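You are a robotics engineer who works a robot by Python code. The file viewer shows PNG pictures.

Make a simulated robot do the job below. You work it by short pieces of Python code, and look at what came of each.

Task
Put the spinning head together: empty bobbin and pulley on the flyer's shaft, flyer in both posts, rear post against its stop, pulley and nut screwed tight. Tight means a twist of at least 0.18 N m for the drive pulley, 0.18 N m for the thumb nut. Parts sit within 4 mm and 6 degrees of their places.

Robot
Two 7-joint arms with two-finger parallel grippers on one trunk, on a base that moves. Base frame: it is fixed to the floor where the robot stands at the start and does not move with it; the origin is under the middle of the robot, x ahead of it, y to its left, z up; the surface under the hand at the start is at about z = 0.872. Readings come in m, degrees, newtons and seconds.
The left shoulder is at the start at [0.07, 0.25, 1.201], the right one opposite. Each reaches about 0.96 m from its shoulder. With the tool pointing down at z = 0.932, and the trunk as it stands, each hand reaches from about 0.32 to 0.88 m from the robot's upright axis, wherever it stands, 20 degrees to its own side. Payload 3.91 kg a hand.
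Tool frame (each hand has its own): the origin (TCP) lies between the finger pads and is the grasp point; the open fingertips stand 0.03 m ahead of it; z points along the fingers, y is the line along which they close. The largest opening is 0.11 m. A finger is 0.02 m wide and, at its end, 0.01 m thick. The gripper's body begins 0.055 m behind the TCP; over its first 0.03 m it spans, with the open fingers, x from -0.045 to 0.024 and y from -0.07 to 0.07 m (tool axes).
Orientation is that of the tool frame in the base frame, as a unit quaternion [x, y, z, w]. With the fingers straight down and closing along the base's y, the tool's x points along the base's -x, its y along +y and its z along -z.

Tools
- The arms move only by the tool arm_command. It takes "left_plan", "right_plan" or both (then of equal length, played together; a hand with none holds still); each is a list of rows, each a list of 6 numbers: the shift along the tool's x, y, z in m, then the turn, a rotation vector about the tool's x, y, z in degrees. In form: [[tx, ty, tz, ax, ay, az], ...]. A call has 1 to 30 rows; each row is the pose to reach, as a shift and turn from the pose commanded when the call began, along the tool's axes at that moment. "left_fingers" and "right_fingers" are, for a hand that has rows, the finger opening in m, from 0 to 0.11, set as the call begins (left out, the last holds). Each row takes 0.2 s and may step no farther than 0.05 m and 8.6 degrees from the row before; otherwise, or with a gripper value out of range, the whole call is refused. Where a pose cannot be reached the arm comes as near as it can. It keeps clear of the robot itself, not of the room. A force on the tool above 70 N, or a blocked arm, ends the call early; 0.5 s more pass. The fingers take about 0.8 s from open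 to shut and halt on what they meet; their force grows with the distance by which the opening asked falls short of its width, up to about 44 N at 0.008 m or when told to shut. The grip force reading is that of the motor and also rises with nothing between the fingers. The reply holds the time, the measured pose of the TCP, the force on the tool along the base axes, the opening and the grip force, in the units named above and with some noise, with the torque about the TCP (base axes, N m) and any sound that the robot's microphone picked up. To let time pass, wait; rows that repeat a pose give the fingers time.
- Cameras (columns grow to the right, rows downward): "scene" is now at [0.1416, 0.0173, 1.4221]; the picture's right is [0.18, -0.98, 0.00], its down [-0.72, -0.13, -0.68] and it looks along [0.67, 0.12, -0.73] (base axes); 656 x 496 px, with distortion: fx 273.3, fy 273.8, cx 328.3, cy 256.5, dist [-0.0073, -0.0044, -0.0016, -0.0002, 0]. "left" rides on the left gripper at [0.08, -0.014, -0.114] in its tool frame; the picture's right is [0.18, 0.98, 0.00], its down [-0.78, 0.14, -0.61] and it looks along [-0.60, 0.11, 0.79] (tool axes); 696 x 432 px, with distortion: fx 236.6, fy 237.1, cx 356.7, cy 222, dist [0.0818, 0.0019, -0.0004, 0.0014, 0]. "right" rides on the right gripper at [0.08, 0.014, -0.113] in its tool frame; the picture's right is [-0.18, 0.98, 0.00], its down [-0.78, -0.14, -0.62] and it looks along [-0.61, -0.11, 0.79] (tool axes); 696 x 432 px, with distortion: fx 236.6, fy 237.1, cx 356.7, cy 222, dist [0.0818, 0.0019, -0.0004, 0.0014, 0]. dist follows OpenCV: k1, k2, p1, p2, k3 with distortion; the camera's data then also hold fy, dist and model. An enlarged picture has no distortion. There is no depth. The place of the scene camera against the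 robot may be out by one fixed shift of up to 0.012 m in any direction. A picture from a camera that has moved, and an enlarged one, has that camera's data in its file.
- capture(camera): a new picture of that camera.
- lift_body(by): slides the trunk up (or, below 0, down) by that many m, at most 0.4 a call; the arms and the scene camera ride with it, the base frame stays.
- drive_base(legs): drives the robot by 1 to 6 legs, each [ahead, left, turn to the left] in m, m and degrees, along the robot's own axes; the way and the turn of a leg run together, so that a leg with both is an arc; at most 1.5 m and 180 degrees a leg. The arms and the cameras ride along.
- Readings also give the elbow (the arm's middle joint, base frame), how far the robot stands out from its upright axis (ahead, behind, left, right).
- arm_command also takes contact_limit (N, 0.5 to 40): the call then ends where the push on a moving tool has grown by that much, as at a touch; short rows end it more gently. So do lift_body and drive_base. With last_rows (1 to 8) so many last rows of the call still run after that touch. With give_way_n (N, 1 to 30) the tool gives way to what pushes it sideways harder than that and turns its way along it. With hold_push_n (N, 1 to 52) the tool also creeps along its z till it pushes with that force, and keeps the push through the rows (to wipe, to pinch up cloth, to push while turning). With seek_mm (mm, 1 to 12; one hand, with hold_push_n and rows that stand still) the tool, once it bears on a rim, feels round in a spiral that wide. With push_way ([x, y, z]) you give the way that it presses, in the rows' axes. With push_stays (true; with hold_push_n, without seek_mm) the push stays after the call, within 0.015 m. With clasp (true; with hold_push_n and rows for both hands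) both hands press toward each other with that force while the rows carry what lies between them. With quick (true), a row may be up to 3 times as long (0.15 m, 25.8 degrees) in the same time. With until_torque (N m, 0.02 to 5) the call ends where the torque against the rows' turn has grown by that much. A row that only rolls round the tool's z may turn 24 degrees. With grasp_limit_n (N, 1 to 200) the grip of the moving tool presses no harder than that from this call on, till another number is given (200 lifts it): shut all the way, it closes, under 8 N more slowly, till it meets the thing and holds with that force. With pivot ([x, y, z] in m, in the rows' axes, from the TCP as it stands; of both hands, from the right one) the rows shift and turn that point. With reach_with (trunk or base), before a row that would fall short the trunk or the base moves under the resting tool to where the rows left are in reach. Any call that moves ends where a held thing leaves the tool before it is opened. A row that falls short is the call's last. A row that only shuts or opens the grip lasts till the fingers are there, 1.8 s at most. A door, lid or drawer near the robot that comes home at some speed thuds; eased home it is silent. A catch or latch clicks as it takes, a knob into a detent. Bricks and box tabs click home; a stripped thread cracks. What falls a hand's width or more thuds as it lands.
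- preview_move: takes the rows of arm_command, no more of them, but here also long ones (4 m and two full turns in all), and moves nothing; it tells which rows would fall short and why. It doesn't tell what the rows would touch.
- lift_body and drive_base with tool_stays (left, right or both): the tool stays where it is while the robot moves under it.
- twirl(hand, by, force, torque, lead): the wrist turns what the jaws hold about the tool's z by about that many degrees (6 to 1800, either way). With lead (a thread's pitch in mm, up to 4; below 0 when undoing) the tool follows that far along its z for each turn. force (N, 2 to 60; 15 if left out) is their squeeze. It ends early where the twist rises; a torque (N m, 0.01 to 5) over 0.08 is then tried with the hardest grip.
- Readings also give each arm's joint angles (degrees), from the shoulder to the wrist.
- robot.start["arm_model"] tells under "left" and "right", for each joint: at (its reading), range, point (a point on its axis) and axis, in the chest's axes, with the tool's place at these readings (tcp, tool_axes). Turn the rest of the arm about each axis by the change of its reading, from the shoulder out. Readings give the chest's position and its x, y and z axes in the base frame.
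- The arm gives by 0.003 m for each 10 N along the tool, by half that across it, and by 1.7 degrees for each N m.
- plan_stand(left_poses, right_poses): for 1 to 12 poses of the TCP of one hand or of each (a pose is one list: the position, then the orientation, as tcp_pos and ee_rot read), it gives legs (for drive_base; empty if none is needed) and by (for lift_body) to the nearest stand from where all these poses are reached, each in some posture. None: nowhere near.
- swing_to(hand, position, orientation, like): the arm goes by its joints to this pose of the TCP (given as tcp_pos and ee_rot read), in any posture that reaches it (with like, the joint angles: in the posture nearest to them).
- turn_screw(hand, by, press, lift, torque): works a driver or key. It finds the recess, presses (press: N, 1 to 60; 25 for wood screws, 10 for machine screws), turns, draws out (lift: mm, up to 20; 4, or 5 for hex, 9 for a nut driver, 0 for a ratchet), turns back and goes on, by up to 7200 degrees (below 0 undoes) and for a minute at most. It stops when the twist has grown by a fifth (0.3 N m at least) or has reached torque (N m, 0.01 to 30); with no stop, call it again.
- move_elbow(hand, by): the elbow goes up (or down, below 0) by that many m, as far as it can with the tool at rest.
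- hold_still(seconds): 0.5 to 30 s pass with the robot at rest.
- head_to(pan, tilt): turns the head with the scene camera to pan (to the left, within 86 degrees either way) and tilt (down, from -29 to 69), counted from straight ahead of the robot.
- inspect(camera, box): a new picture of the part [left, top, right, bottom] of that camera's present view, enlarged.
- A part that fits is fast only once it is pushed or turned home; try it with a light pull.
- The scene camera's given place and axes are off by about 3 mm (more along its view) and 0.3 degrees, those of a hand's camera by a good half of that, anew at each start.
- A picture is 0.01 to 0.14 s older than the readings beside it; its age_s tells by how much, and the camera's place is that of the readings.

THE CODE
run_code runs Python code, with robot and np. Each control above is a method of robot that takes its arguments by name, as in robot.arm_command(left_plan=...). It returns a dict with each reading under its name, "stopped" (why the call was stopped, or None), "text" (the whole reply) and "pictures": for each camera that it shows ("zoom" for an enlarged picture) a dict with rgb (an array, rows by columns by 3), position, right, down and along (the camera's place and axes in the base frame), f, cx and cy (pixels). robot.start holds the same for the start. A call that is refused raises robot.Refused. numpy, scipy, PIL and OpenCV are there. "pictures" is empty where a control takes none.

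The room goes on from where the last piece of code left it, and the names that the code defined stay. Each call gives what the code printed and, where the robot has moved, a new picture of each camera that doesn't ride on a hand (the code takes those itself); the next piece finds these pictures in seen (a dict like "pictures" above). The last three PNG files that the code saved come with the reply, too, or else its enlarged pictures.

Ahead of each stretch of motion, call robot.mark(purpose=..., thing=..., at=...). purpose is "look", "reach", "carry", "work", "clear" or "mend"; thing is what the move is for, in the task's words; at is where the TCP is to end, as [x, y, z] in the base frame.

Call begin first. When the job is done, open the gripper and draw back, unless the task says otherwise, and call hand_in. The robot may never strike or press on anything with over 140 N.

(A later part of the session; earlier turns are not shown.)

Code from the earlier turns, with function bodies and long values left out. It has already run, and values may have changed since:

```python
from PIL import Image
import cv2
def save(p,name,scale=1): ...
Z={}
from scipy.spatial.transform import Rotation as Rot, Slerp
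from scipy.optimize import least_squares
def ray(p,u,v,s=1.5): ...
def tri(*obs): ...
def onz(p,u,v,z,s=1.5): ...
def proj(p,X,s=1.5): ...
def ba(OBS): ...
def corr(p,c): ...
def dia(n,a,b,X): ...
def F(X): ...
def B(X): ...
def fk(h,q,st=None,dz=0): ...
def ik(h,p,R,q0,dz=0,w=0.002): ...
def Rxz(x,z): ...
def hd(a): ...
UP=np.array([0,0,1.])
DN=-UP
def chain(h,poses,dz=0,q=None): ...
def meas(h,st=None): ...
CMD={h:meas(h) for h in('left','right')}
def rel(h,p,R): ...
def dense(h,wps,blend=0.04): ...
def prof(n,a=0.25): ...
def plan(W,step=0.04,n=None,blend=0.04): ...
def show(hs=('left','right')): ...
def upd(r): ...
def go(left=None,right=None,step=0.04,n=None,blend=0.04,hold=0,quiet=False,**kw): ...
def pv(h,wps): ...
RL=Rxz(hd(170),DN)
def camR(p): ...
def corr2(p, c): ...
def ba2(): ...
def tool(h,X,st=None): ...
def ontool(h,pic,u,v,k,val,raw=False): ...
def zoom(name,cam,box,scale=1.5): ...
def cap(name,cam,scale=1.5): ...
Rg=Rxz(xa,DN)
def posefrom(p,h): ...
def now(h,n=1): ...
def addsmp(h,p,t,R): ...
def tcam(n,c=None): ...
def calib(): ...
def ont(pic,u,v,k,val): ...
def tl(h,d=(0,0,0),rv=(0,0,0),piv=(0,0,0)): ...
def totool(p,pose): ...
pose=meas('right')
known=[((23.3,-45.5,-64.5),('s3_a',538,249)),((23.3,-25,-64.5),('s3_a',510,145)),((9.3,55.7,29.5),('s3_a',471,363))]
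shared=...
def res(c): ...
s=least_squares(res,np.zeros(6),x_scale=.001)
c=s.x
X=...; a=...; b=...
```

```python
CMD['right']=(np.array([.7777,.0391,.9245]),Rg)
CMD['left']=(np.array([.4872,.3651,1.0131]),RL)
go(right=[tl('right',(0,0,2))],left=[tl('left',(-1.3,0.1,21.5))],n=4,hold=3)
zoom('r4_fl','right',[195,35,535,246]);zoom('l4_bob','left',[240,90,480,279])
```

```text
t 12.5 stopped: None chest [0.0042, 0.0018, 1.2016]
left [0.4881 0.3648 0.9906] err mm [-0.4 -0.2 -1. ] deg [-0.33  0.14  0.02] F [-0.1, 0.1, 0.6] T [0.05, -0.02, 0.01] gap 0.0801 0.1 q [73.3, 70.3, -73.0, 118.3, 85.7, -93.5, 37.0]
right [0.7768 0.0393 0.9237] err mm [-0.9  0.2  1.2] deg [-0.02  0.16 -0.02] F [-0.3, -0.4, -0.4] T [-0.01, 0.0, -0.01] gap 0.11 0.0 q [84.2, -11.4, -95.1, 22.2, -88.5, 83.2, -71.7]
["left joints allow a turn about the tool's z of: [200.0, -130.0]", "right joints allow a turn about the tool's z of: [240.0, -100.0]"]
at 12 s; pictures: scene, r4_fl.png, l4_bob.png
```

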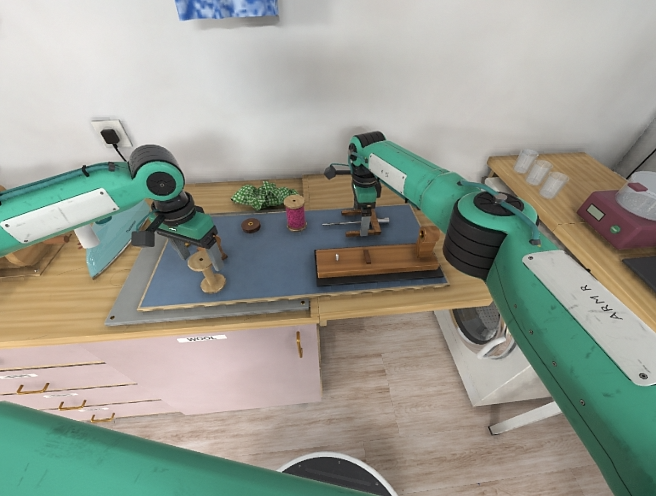

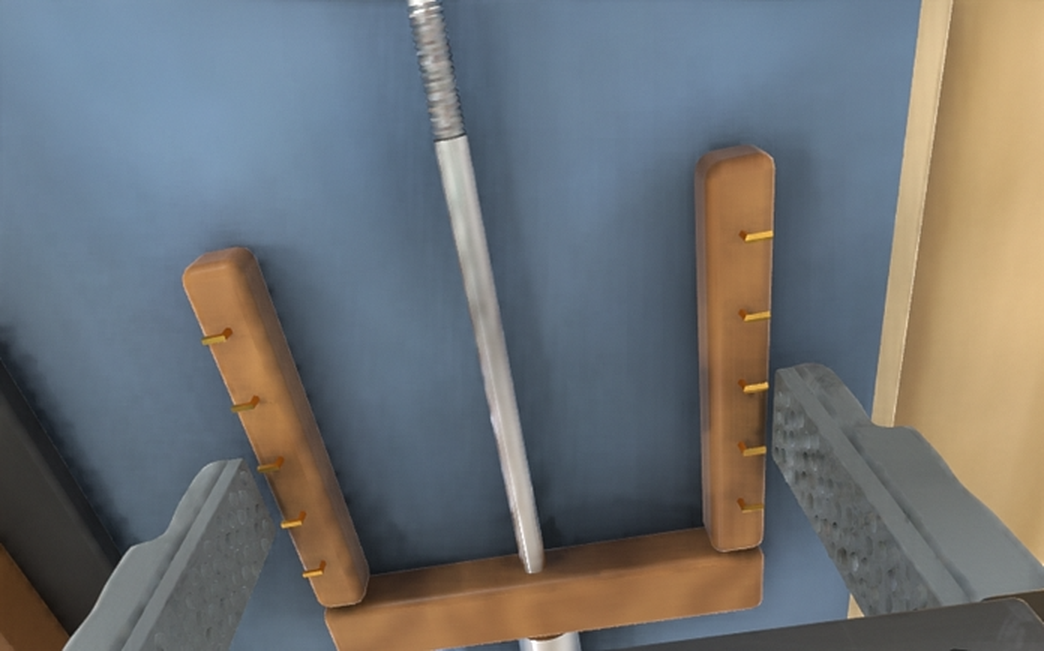

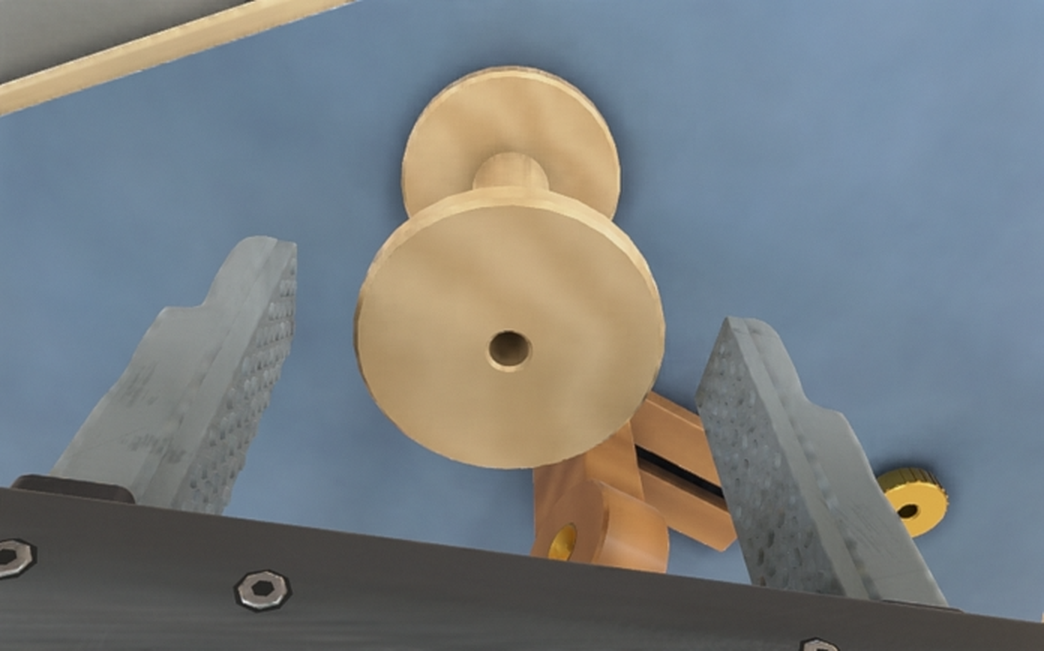

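```python
go(right=[tl('right',(0,.5,10))],n=7,contact_limit=6)
zoom('r5_fl','right',[195,35,535,246]);zoom('s5_fl','scene',[325,185,400,242])
print('bob',ont('l4_bob',509,351,2,18.5),ont('l4_bob',354,335,2,20),ont('l4_bob',665,335,2,20))
```

```text
t 14.1 stopped: None chest [0.0042, 0.002, 1.2016]
right [0.7777 0.0402 0.9139] err mm [-0.5  1.   1.4] deg [-0.02  0.16 -0.02] F [-0.5, 0.1, 0.6] T [0.03, -0.02, -0.01] gap 0.11 0.3 q [83.3, -13.0, -95.2, 19.0, -88.6, 82.6, -73.3]
["right joints allow a turn about the tool's z of: [240.0, -100.0]"]
bob [ 0.776  -0.0617 18.5   ] [ -1.8668 -28.2137  20.    ] [ 8.306  27.3908 20.    ]
at 14 s; pictures: scene, r5_fl.png, s5_fl.png
```

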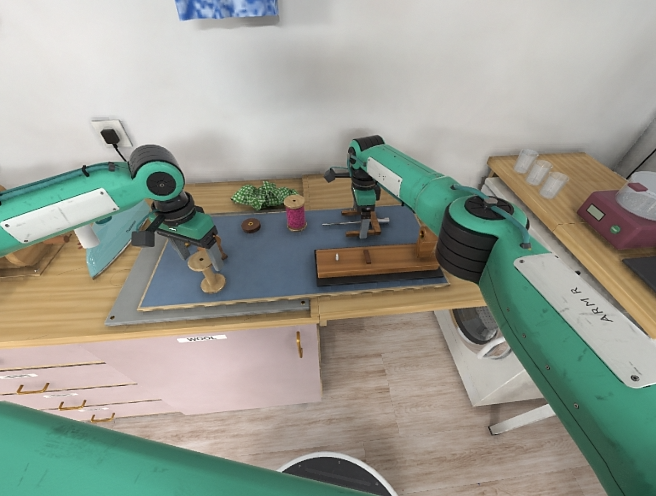

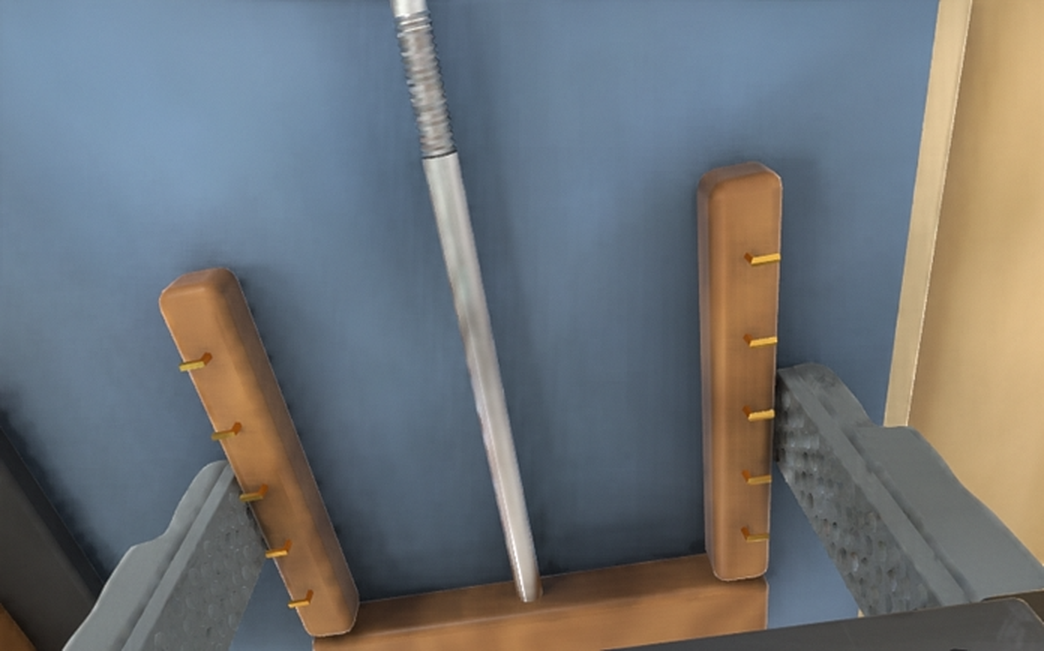

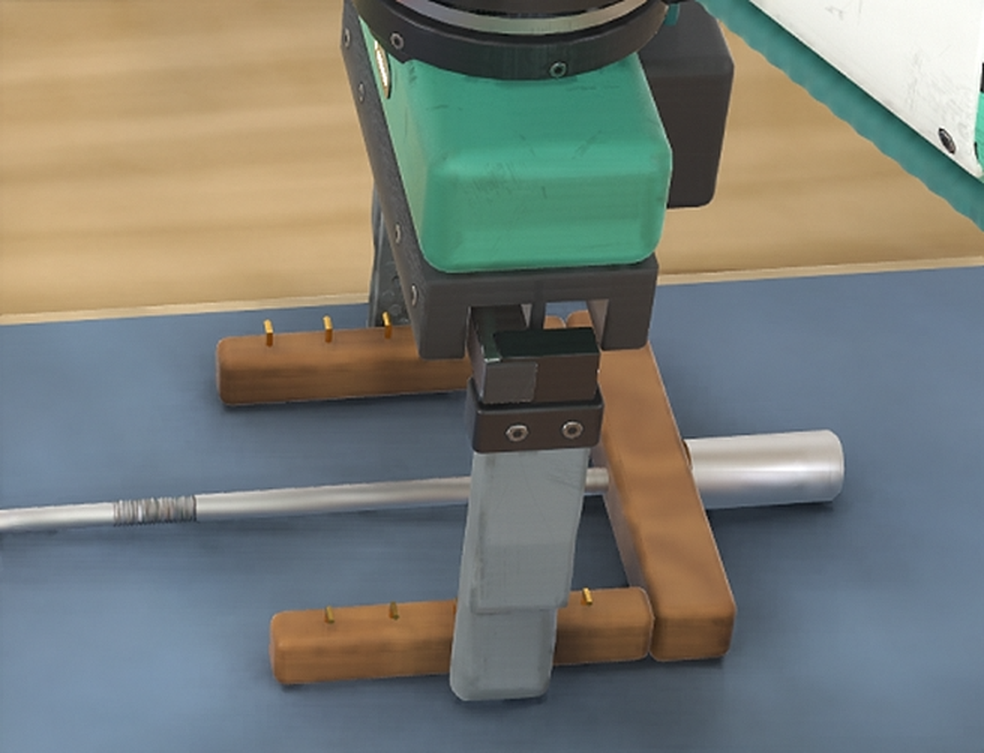

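```python
def grip(left=None,right=None,**kw):
    a={}
    for h,v in(('left',left),('right',right)):
        if v is not None: a[h+'_plan']=[[0]*6];a[h+'_fingers']=v
    r=upd(robot.arm_command(**a,**kw));show(tuple(h for h,v in(('left',left),('right',right)) if v is not None));return r
grip(left=0.0,right=0.0)
zoom('r6_fl','right',[195,35,535,246]);zoom('l6_bob','left',[240,90,480,279])
```

```text
t 15.1 stopped: None chest [0.004, 0.0017, 1.2016]
left [0.4879 0.3652 0.9907] err mm [-0.6  0.2 -0.9] deg [-0.24 -0.09  0.02] F [-0.2, -0.9, 1.5] T [-0.03, 0.0, -0.03] gap 0.0566 43.8 q [73.2, 70.4, -73.0, 118.5, 85.4, -93.4, 37.0]
right [0.7774 0.0403 0.9138] err mm [-0.8  1.1  1.3] deg [-0.02  0.16 -0.02] F [0.5, 1.0, 1.6] T [0.06, -0.1, 0.04] gap 0.1072 44.6 q [83.3, -13.1, -95.2, 18.7, -88.6, 82.6, -73.4]
["left joints allow a turn about the tool's z of: [200.0, -130.0]", "right joints allow a turn about the tool's z of: [240.0, -100.0]"]
at 15 s; pictures: scene, r6_fl.png, l6_bob.png
```

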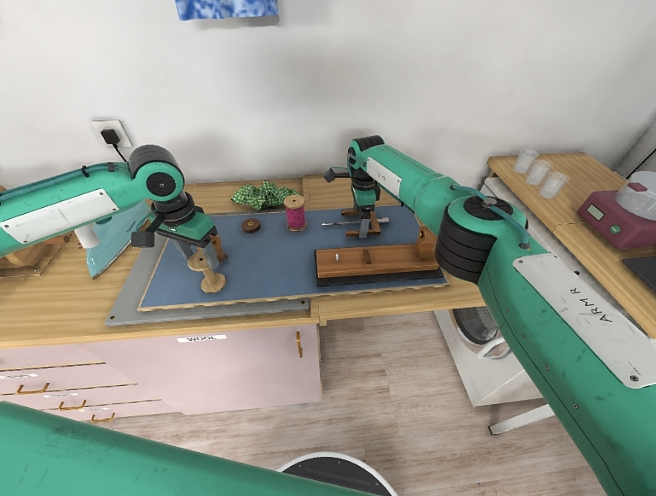

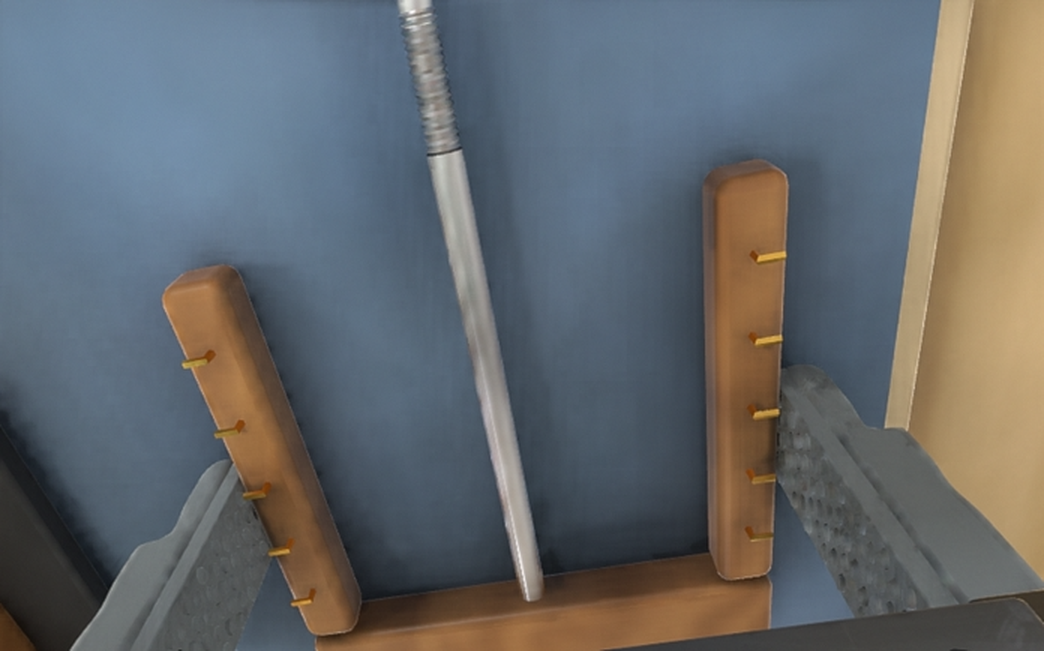

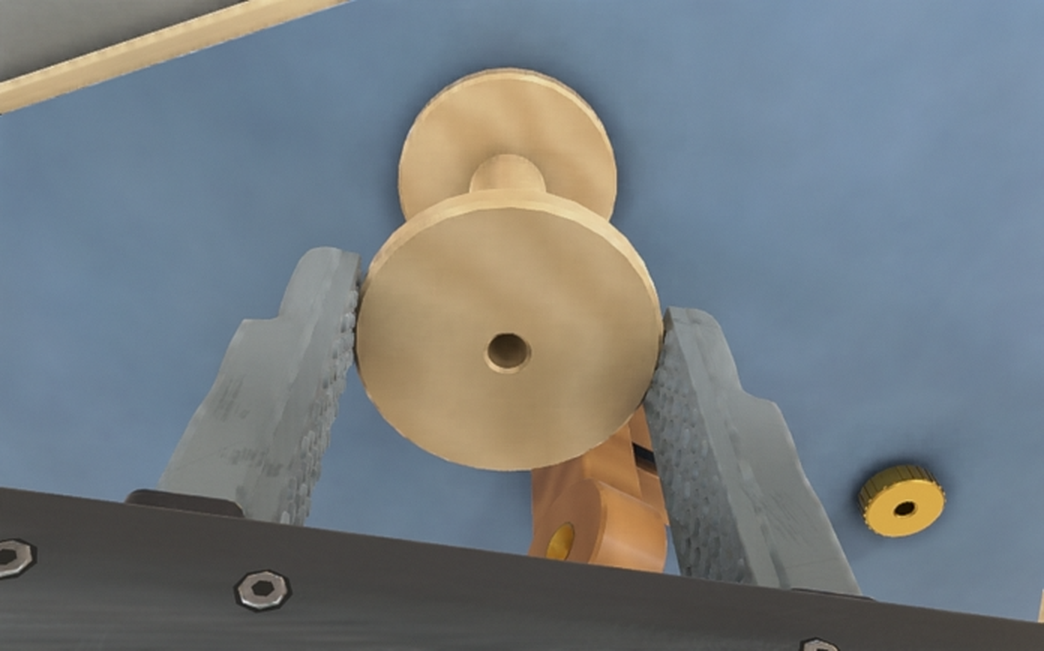

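```python
RV=Rxz(UP,hd(72));pV=np.array([.545,.17,1.015])
RL2=Rxz(hd(165),DN)
axV=pV+RV@np.array([0,0,.027]);ztip=pV[2]+.113
pL=np.array([axV[0],axV[1],ztip+.108+.022])+RL2@np.array([0,.045,0])
p0,R0_=CMD['right'];pl0,Rl0=CMD['left']
Rmid=Slerp([0,1],Rot.from_matrix([R0_,RV]))
wr=[(p0+[-.005,0,.05],R0_),(np.array([.72,.06,1.045]),Rmid(.22).as_matrix()),(np.array([.60,.135,1.05]),Rmid(.75).as_matrix()),(pV,RV)]
wl=[(pl0+[0,0,.12],Rl0),(np.array([.505,.345,1.225]),Rxz(hd(168),DN)),(pL,RL2)]
pv('right',wr);pv('left',wl);print(pL)
robot.mark(purpose='carry',thing='empty bobbin onto the flyer\'s shaft',at=[float(axV[0]),float(axV[1]),float(pV[2]+.075)])
go(left=wl,right=wr,step=0.035)
cap('l7','left');cap('r7','right')
```

```text
every row is in reach
every row is in reach
[0.565  0.2391 1.258 ]
t 17.1 stopped: stopped in row 6 (left hand): the held thing left the tool; the commanded pose is now the measured one chest [0.0044, 0.0015, 1.2]
left [0.4884 0.3662 1.043 ] err mm [0. 0. 0.] deg [0. 0. 0.] F [-0.2, 0.5, -0.2] T [0.0, 0.02, 0.01] gap 0.0001 32.5 q [77.4, 70.1, -69.4, 118.2, 90.2, -99.4, 37.3]
right [0.7535 0.0441 0.9877] err mm [0. 0. 0.] deg [0. 0. 0.] F [0.4, 0.4, -0.5] T [0.02, 0.03, -0.01] gap 0.1072 44.0 q [88.8, -1.3, -91.3, 42.7, -85.6, 83.8, -60.4]
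["left joints allow a turn about the tool's z of: [200.0, -130.0]", "right joints allow a turn about the tool's z of: [230.0, -110.0]", 'stopped in row 6 (left hand): the held thing left the tool; the commanded pose is now the measured one']
at 17 s; pictures: scene, l7.png, r7.png
```

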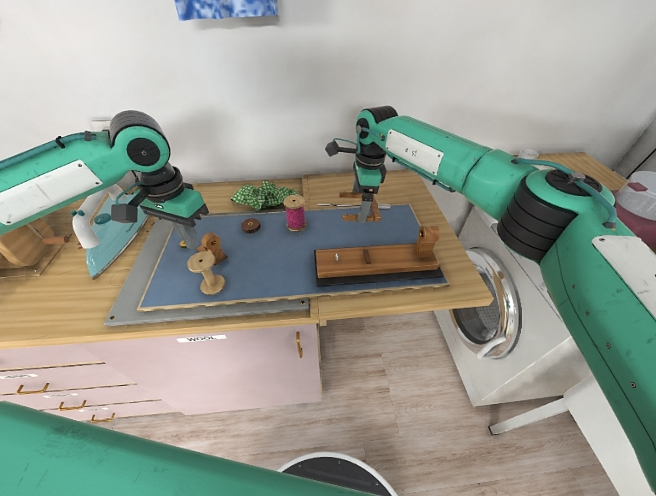

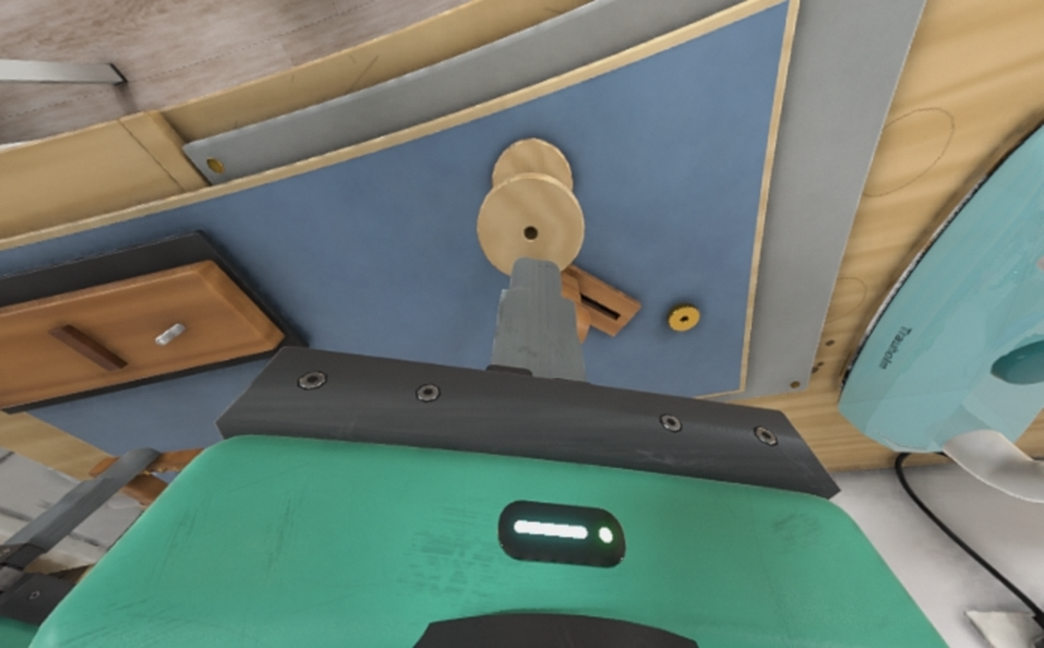

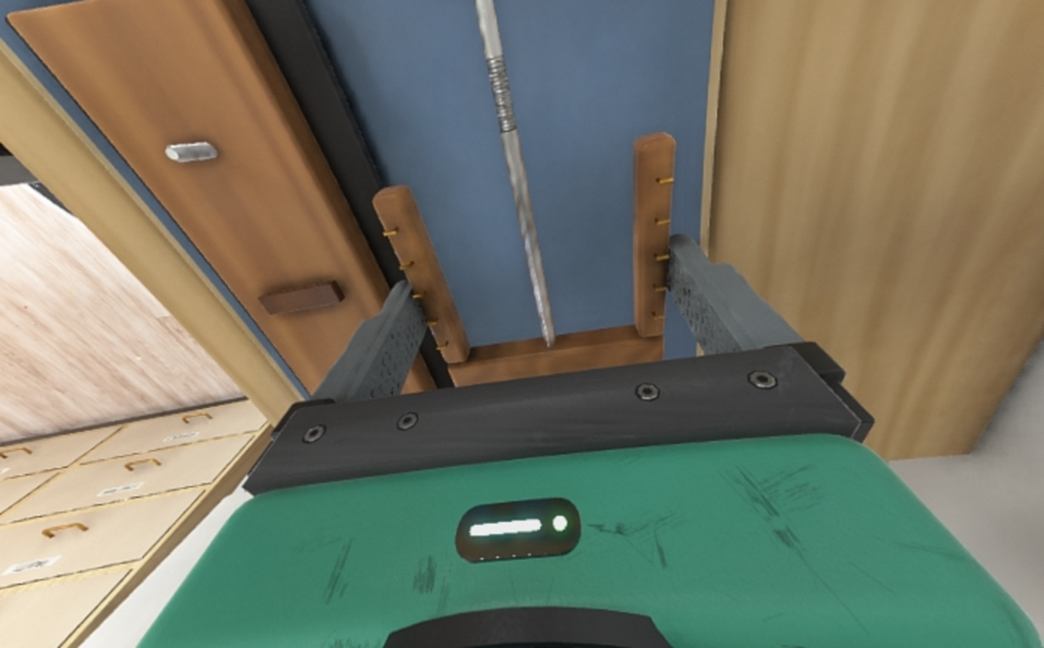

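```python
zoom('r7_fl','right',[195,35,535,246]);zoom('l7_bob','left',[240,80,480,269]);zoom('s7_bob','scene',[150,200,270,300])
```

```text
at 17 s; pictures: r7_fl.png, l7_bob.png, s7_bob.png
```

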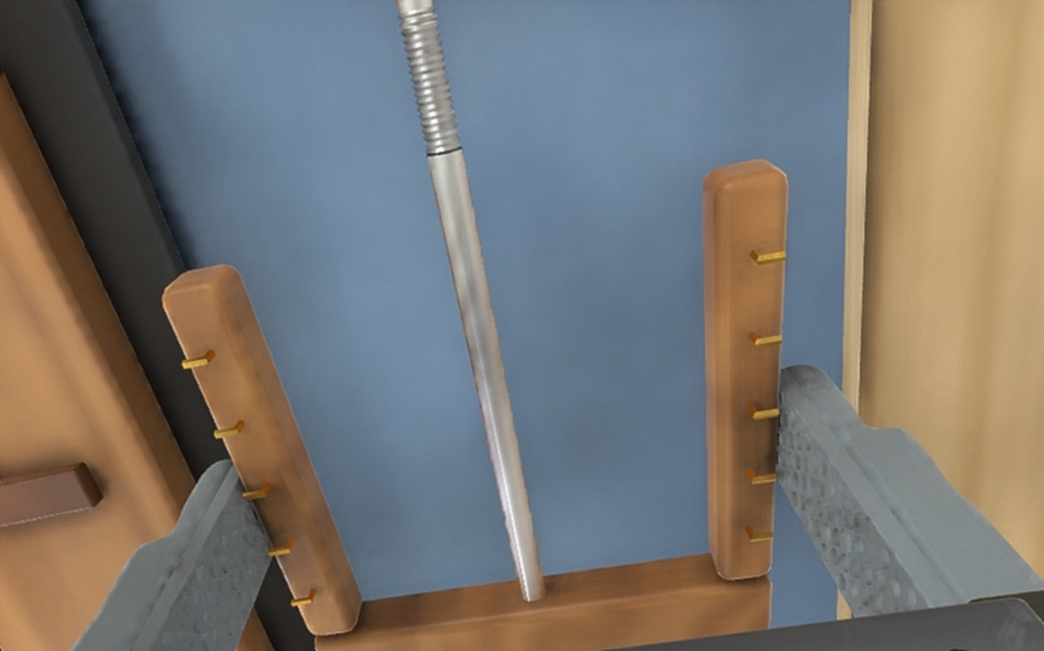

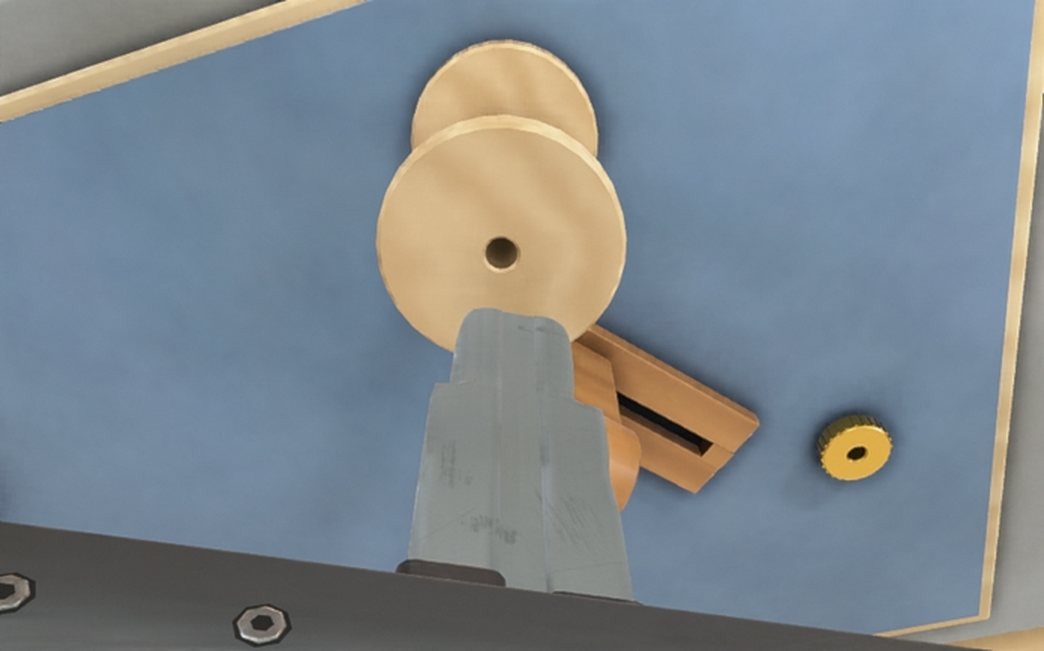

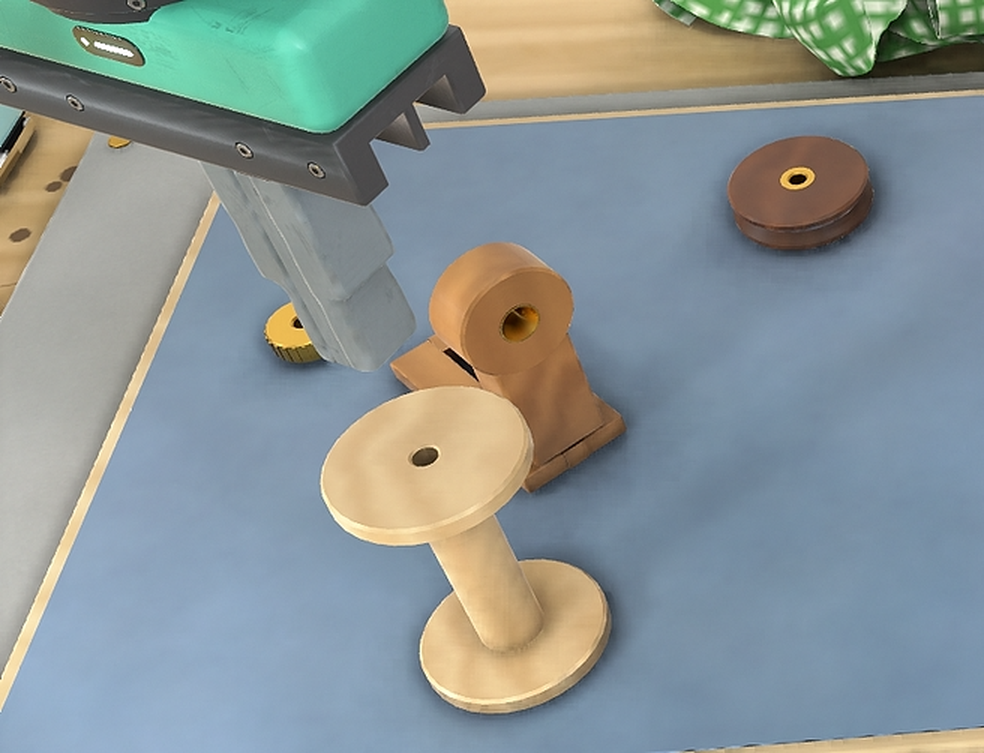

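```python
b=ont('l7_bob',502,254,2,72);print(b,np.linalg.norm(ont('l7_bob',376,243,2,73.5)-ont('l7_bob',627,240,2,73.5)))
tgt=CMD['left'][0]+CMD['left'][1]@(b/1000);print(tgt)
robot.mark(purpose='mend',thing='empty bobbin',at=[float(v) for v in tgt])
go(left=[(tgt+[0,0,.045],RL),(tgt+[0,0,-.002],RL)],right=wr[1:],step=0.035,left_fingers=0.08)
zoom('l8_bob','left',[240,90,480,279]);cap('r8','right')
```

```text
[ 3.166  -2.2459 72.    ] 57.68734671686635
[0.485  0.3641 0.971 ]
t 22.1 stopped: None chest [0.0045, 0.0022, 1.2004]
left [0.4855 0.3647 0.9701] err mm [0.5 0.6 1.1] deg [-0.1   0.12 -0.1 ] F [-0.4, -1.4, 0.1] T [-0.03, -0.01, 0.02] gap 0.0802 0.0 q [69.8, 70.2, -72.7, 118.5, 83.2, -91.7, 37.0]
right [0.5474 0.17   1.0141] err mm [ 2.4 -0.  -0.9] deg [-0.12  0.31 -0.01] F [-0.3, 0.8, -1.2] T [-0.04, 0.0, 0.0] gap 0.1072 43.8 q [45.9, 17.0, -66.0, 102.9, -126.9, 14.7, -3.2]
["left joints allow a turn about the tool's z of: [210.0, -130.0]", "right joints allow a turn about the tool's z of: [160.0, -210.0]"]
at 22 s; pictures: scene, l8_bob.png, r8.png
```

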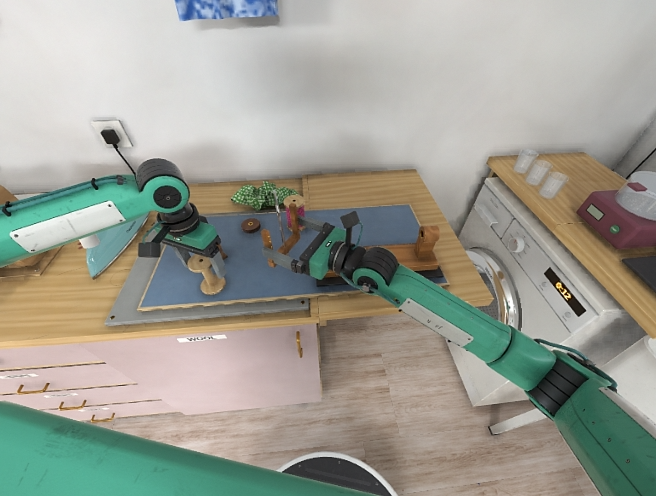

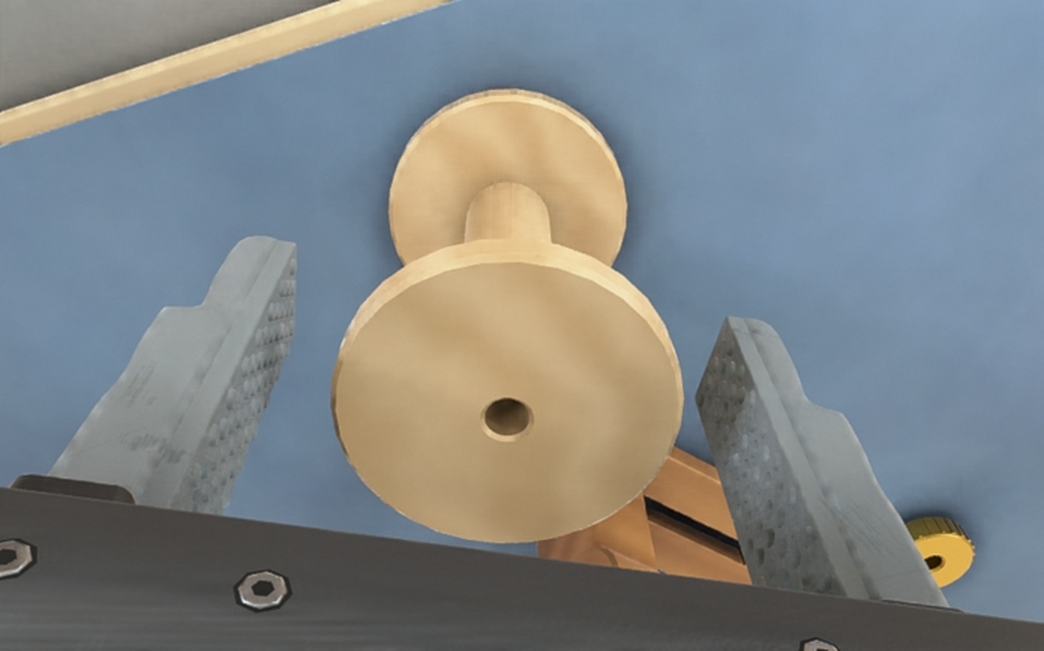

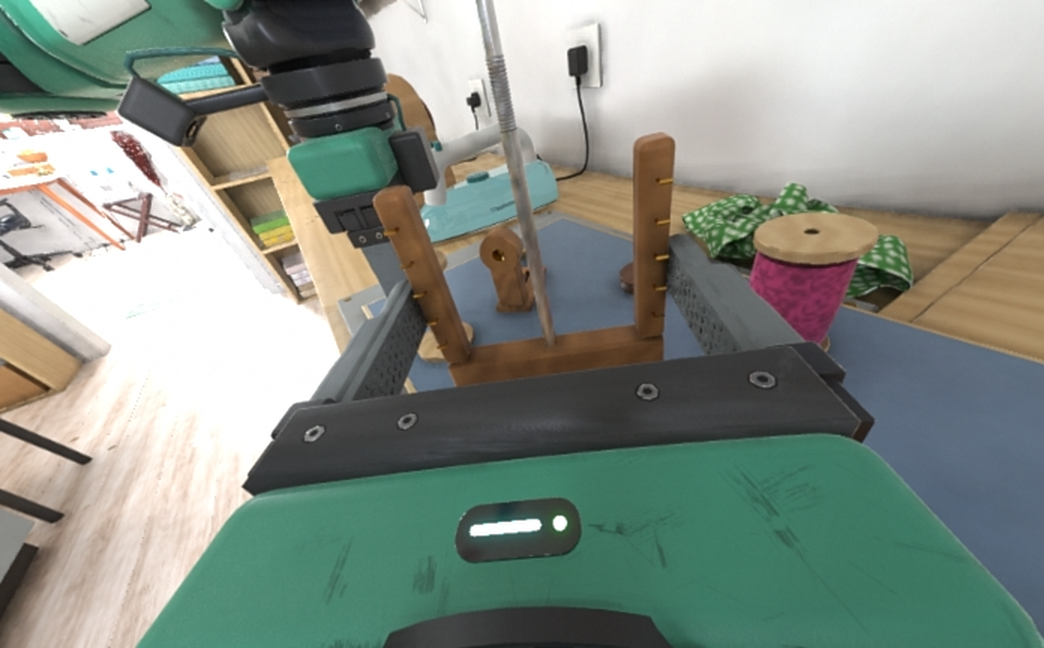

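```python
print(ont('l8_bob',507,420,2,-1))
grip(left=0.0,grasp_limit_n=25)
zoom('l9_bob','left',[240,90,480,279])
go(left=[tl('left',(0,0,-15))],n=5)
zoom('l10_bob','left',[240,90,480,279]);zoom('s10','scene',[170,185,330,305])
```

```text
[-0.719  -0.0834 -1.    ]
t 23.5 stopped: None chest [0.0045, 0.0021, 1.2004]
left [0.4855 0.364  0.9672] err mm [ 0.5 -0.1 -1.8] deg [ 0.24  0.09 -0.1 ] F [-0.2, 1.1, -0.3] T [0.03, 0.03, 0.01] gap 0.057 21.6 q [69.8, 70.1, -72.7, 118.4, 83.0, -91.8, 37.1]
["left joints allow a turn about the tool's z of: [210.0, -130.0]"]
t 24.8 stopped: None chest [0.0044, 0.0022, 1.2004]
left [0.4863 0.3643 0.9835] err mm [ 1.3  0.2 -0.5] deg [ 0.12  0.1  -0.1 ] F [0.7, -0.2, -1.3] T [-0.02, -0.01, -0.01] gap 0.057 21.6 q [70.9, 70.3, -71.6, 118.6, 84.4, -93.5, 37.0]
["left joints allow a turn about the tool's z of: [210.0, -130.0]"]
at 25 s; pictures: scene, l9_bob.png, l10_bob.png, s10.png
```

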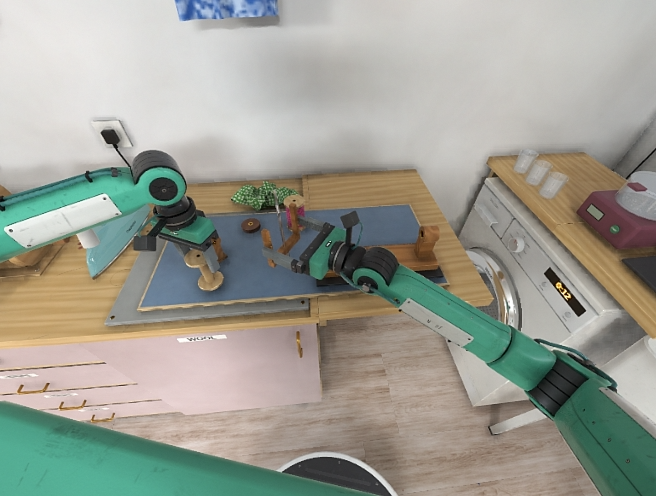

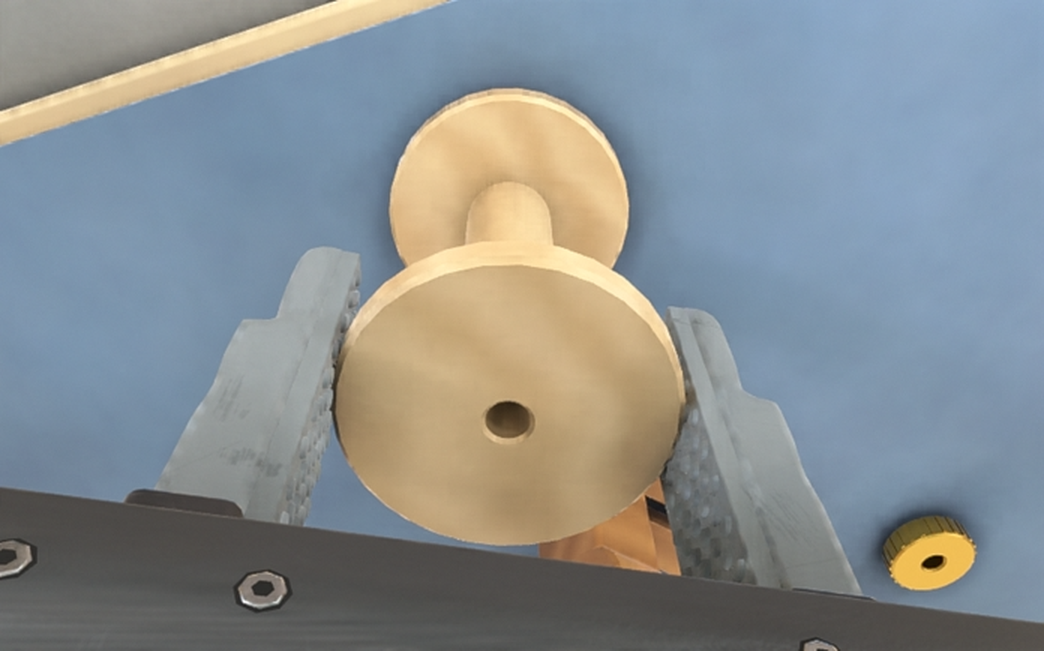

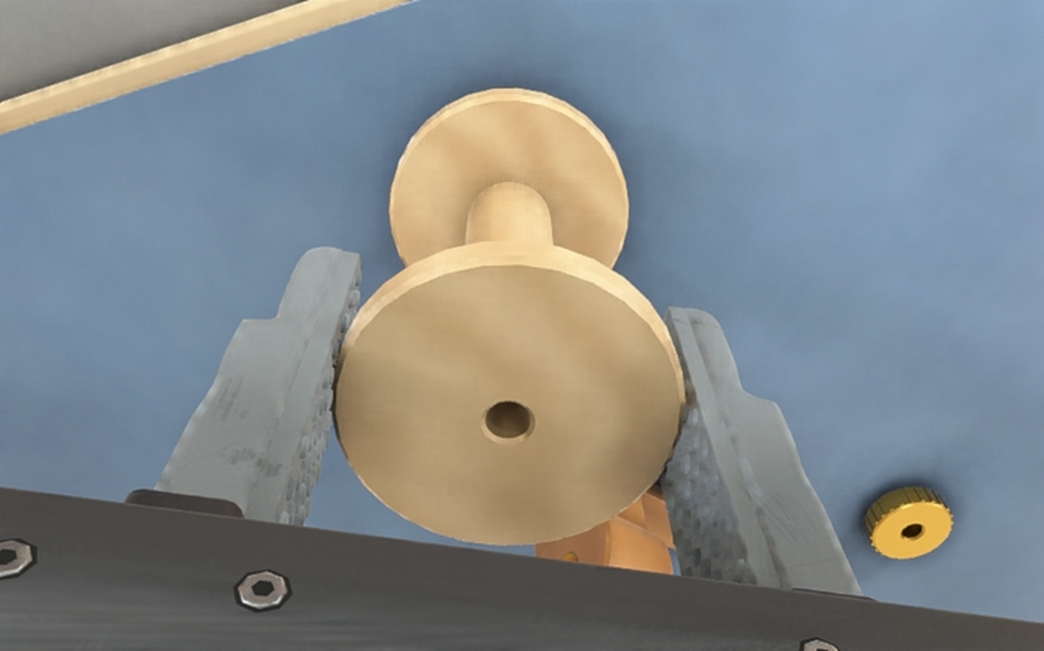

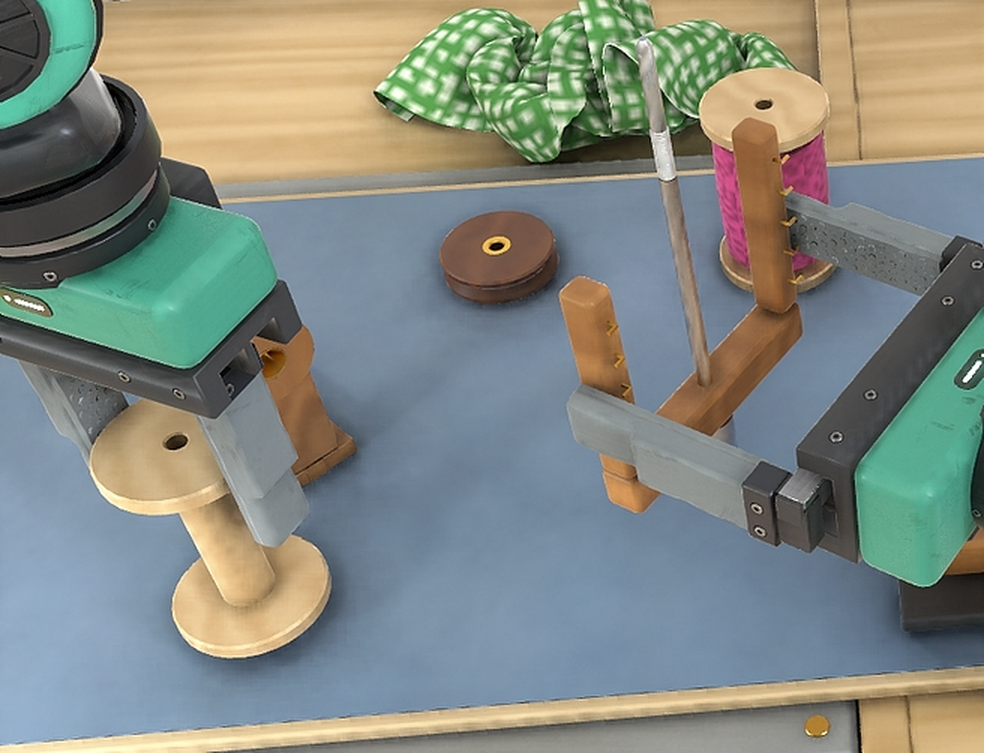

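```python
pL=np.array([axV[0]+.001,axV[1],ztip+.090+.02])+RL2@np.array([0,.042,0])
pl0,Rl0=CMD['left']
robot.mark(purpose='carry',thing='empty bobbin onto the flyer\'s shaft',at=[float(axV[0]),float(axV[1]),float(pV[2]+.058)])
go(left=[(pl0+[0,0,.11],Rl0),(np.array([.51,.335,1.215]),Rxz(hd(168),DN)),(pL,RL2)],step=0.03,blend=.06)
zoom('l11_bob','left',[270,70,430,195]);zoom('s11','scene',[215,105,335,235]);zoom('l11_b2','left',[240,90,480,279])
```

```text
t 28.3 stopped: None chest [0.005, 0.0011, 1.2005]
left [0.5656 0.2353 1.2388] err mm [ 0.4 -0.9  0.8] deg [ 0.2  -0.26  0.3 ] F [0.3, -0.2, -0.5] T [0.0, 0.01, -0.01] gap 0.057 21.6 q [116.1, 44.3, -91.2, 96.9, 110.5, -104.3, 40.2]
["left joints allow a turn about the tool's z of: [210.0, -140.0]"]
at 28 s; pictures: scene, l11_bob.png, s11.png, l11_b2.png
```

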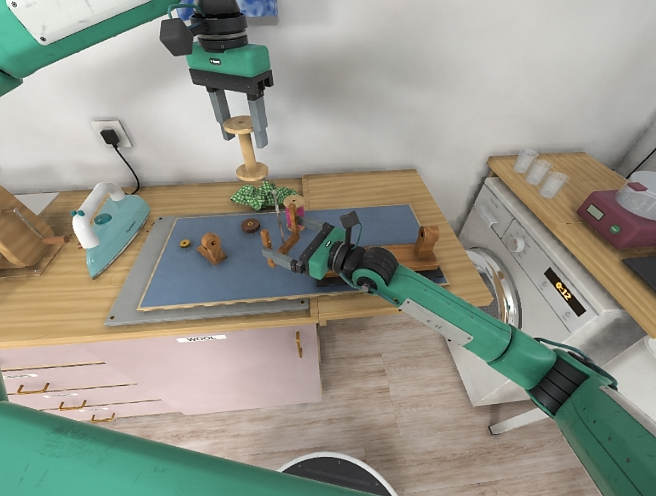

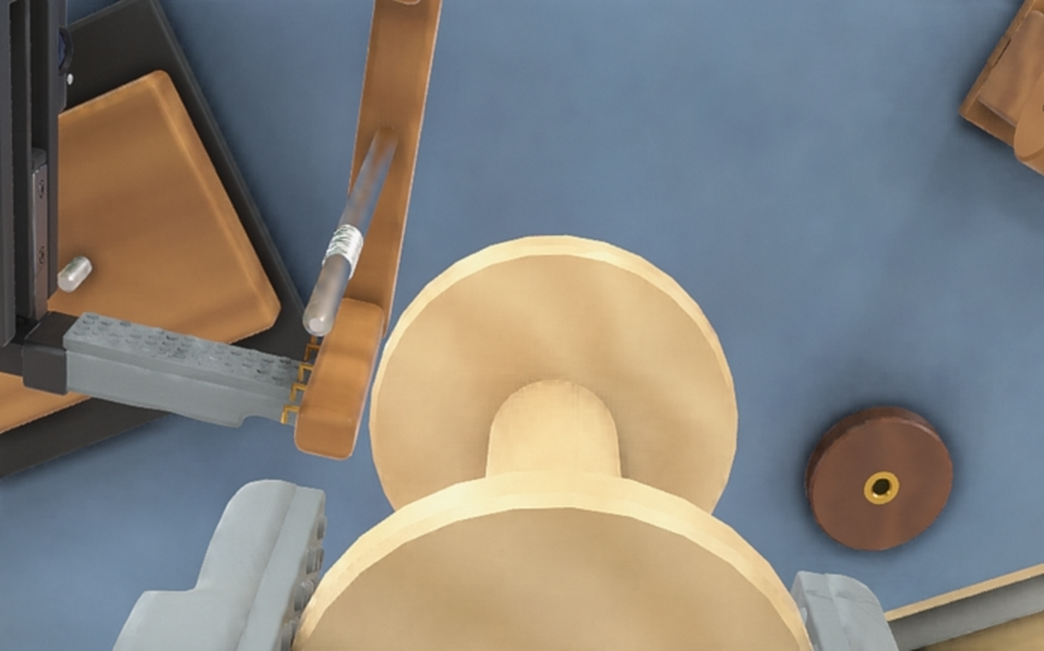

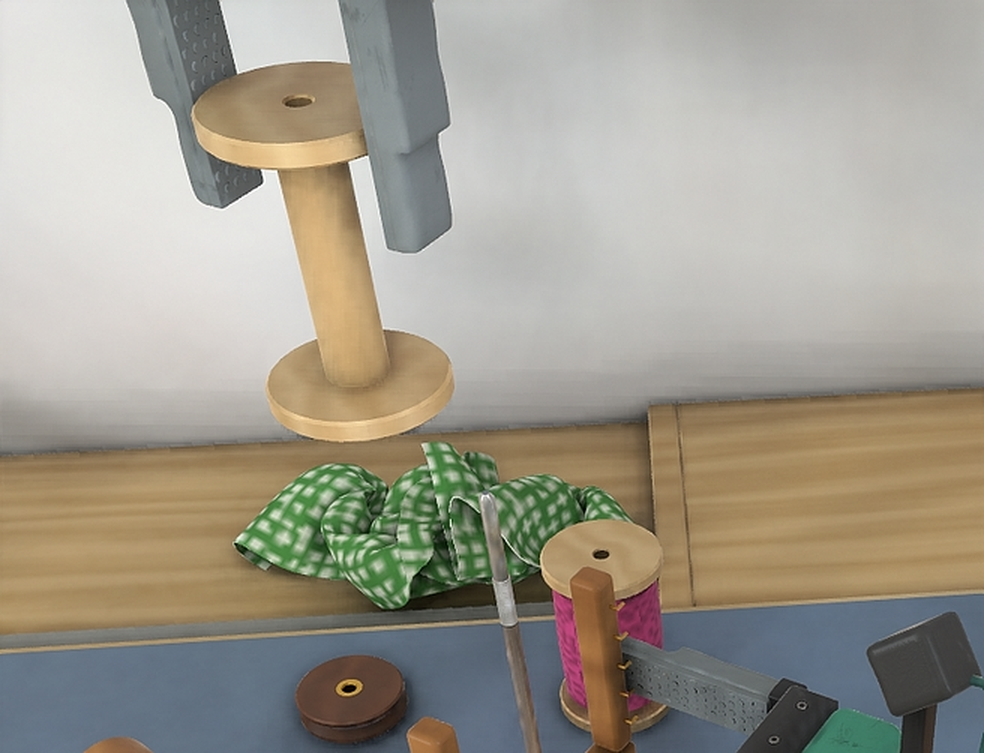

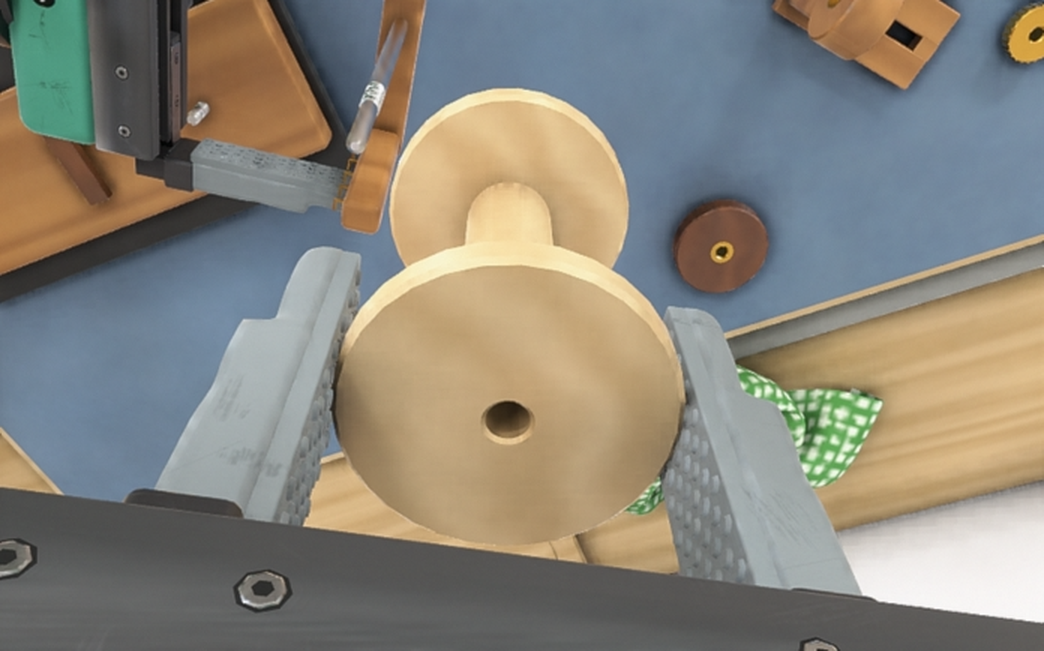

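```python
def edge(pic,u,v,du,dv,w=5):
    im=np.asarray(Image.open(pic+'.png')).astype(np.float32);n=np.array([du,dv],float);n/=np.linalg.norm(n)
    t=np.arange(-w,w+.01,.25);k=np.arange(-2,3)
    X=u+t[:,None]*n[0]-k*n[1];Y=v+t[:,None]*n[1]+k*n[0]
    pr=cv2.remap(im,X.astype(np.float32),Y.astype(np.float32),cv2.INTER_LINEAR).mean(1)
    g=np.linalg.norm(pr[4:]-pr[:-4],axis=1);i=np.argmax(g);return u+t[i+2]*n[0],v+t[i+2]*n[1]
def sil(cam,u,v,c,ax,h):
    o,d=ray(cam,u,v);o=o*1000-c
    s0=-(o@ax)/(d@ax);s1=(h-o@ax)/(d@ax);op=o-ax*(o@ax);dp=d-ax*(d@ax)
    s_=np.clip(-(op@dp)/(dp@dp),min(s0,s1),max(s0,s1));return np.linalg.norm(op+s_*dp)
def fitcyl(items,Rr,h,c0,ax=np.array([0,0,1.])):
    E=[]
    for pic,cam,cen,pts in items: E+=[(cam,*edge(pic,u,v,u-cen[0],v-cen[1])) for u,v in pts]
    s=least_squares(lambda c:[sil(*e,c,ax,h)-Rr for e in E],c0);return s.x,s.fun.round(2)
top=fitcyl([('l11_b2',tcam('l11_b2'),(508,400),[(510,241),(380,289),(640,290),(515,545),(390,509),(635,507),(345,455),(675,455)])],28.65,5,[0,0,0.]);print(top)
low=fitcyl([('l11_bob',tcam('l11_bob'),(553,420),[(370,415),(737,420),(555,236),(430,284),(680,287),(385,490),(722,492)])],28.65,5,[0,0,84.]);print(low)
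hole=ont('l11_b2',508,423,2,top[0][2]-.7);print(hole)
pose=CMD['left'];sc=totool(Z['s11'],pose)
o,d=ray(sc,298,101);off=(hole/1000-o)-d*((hole/1000-o)@d);print(off*1000);sc['position']=sc['position']+off
for nm,a,b in [('tip',(317,324),(487,494)),('thr top',(340,257),(502,579)),('thr bot',(349,238),(509,622)),('root',(387,138),None)]:
    if b: X,e=tri((tcam('l11_bob'),*a),(sc,*b));print(nm,X*1000,e)
    else: print(nm,ont('l11_bob',*a,2,X[2]*1000+93))
print(fitcyl([('l11_bob',tcam('l11_bob'),(553,420),[(370,415),(737,420),(555,236),(430,284),(680,287),(385,490),(722,492)]),('s11',sc,(360,385),[(266,390),(455,380),(350,442),(300,433),(420,425),(290,350),(425,340)])],28.65,5,[0,0,84.]))
```

```text
(array([ 0.1523,  0.105 , -1.6475]), array([ 0.06,  0.21, -0.2 ,  0.06,  0.05,  0.04, -0.26,  0.03]))
(array([ 0.5111, -0.2197, 79.935 ]), array([-0.07,  0.07, -0.06,  0.09, -0.  ,  0.04, -0.05]))
[-0.3297  0.0181 -2.3475]
[2.9972 2.0576 2.1961]
tip [  0.3465 -41.5766 112.3069] [0.1549 0.1549]
thr top [  2.2448 -42.3999 144.5318] [0.3411 0.3411]
thr bot [  1.553  -42.4235 162.6703] [0.4032 0.4032]
root [  1.6683 -44.739  255.6703]
(array([ 0.7371, -0.099 , 80.4446]), array([ 0.11, -0.05, -0.4 , -0.04, -0.34,  0.39,  0.01, -0.56, -0.29,  0.56,  0.53,  0.34,  1.29, -0.15]))
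at 28 s; pictures: none, as the robot has not moved
```

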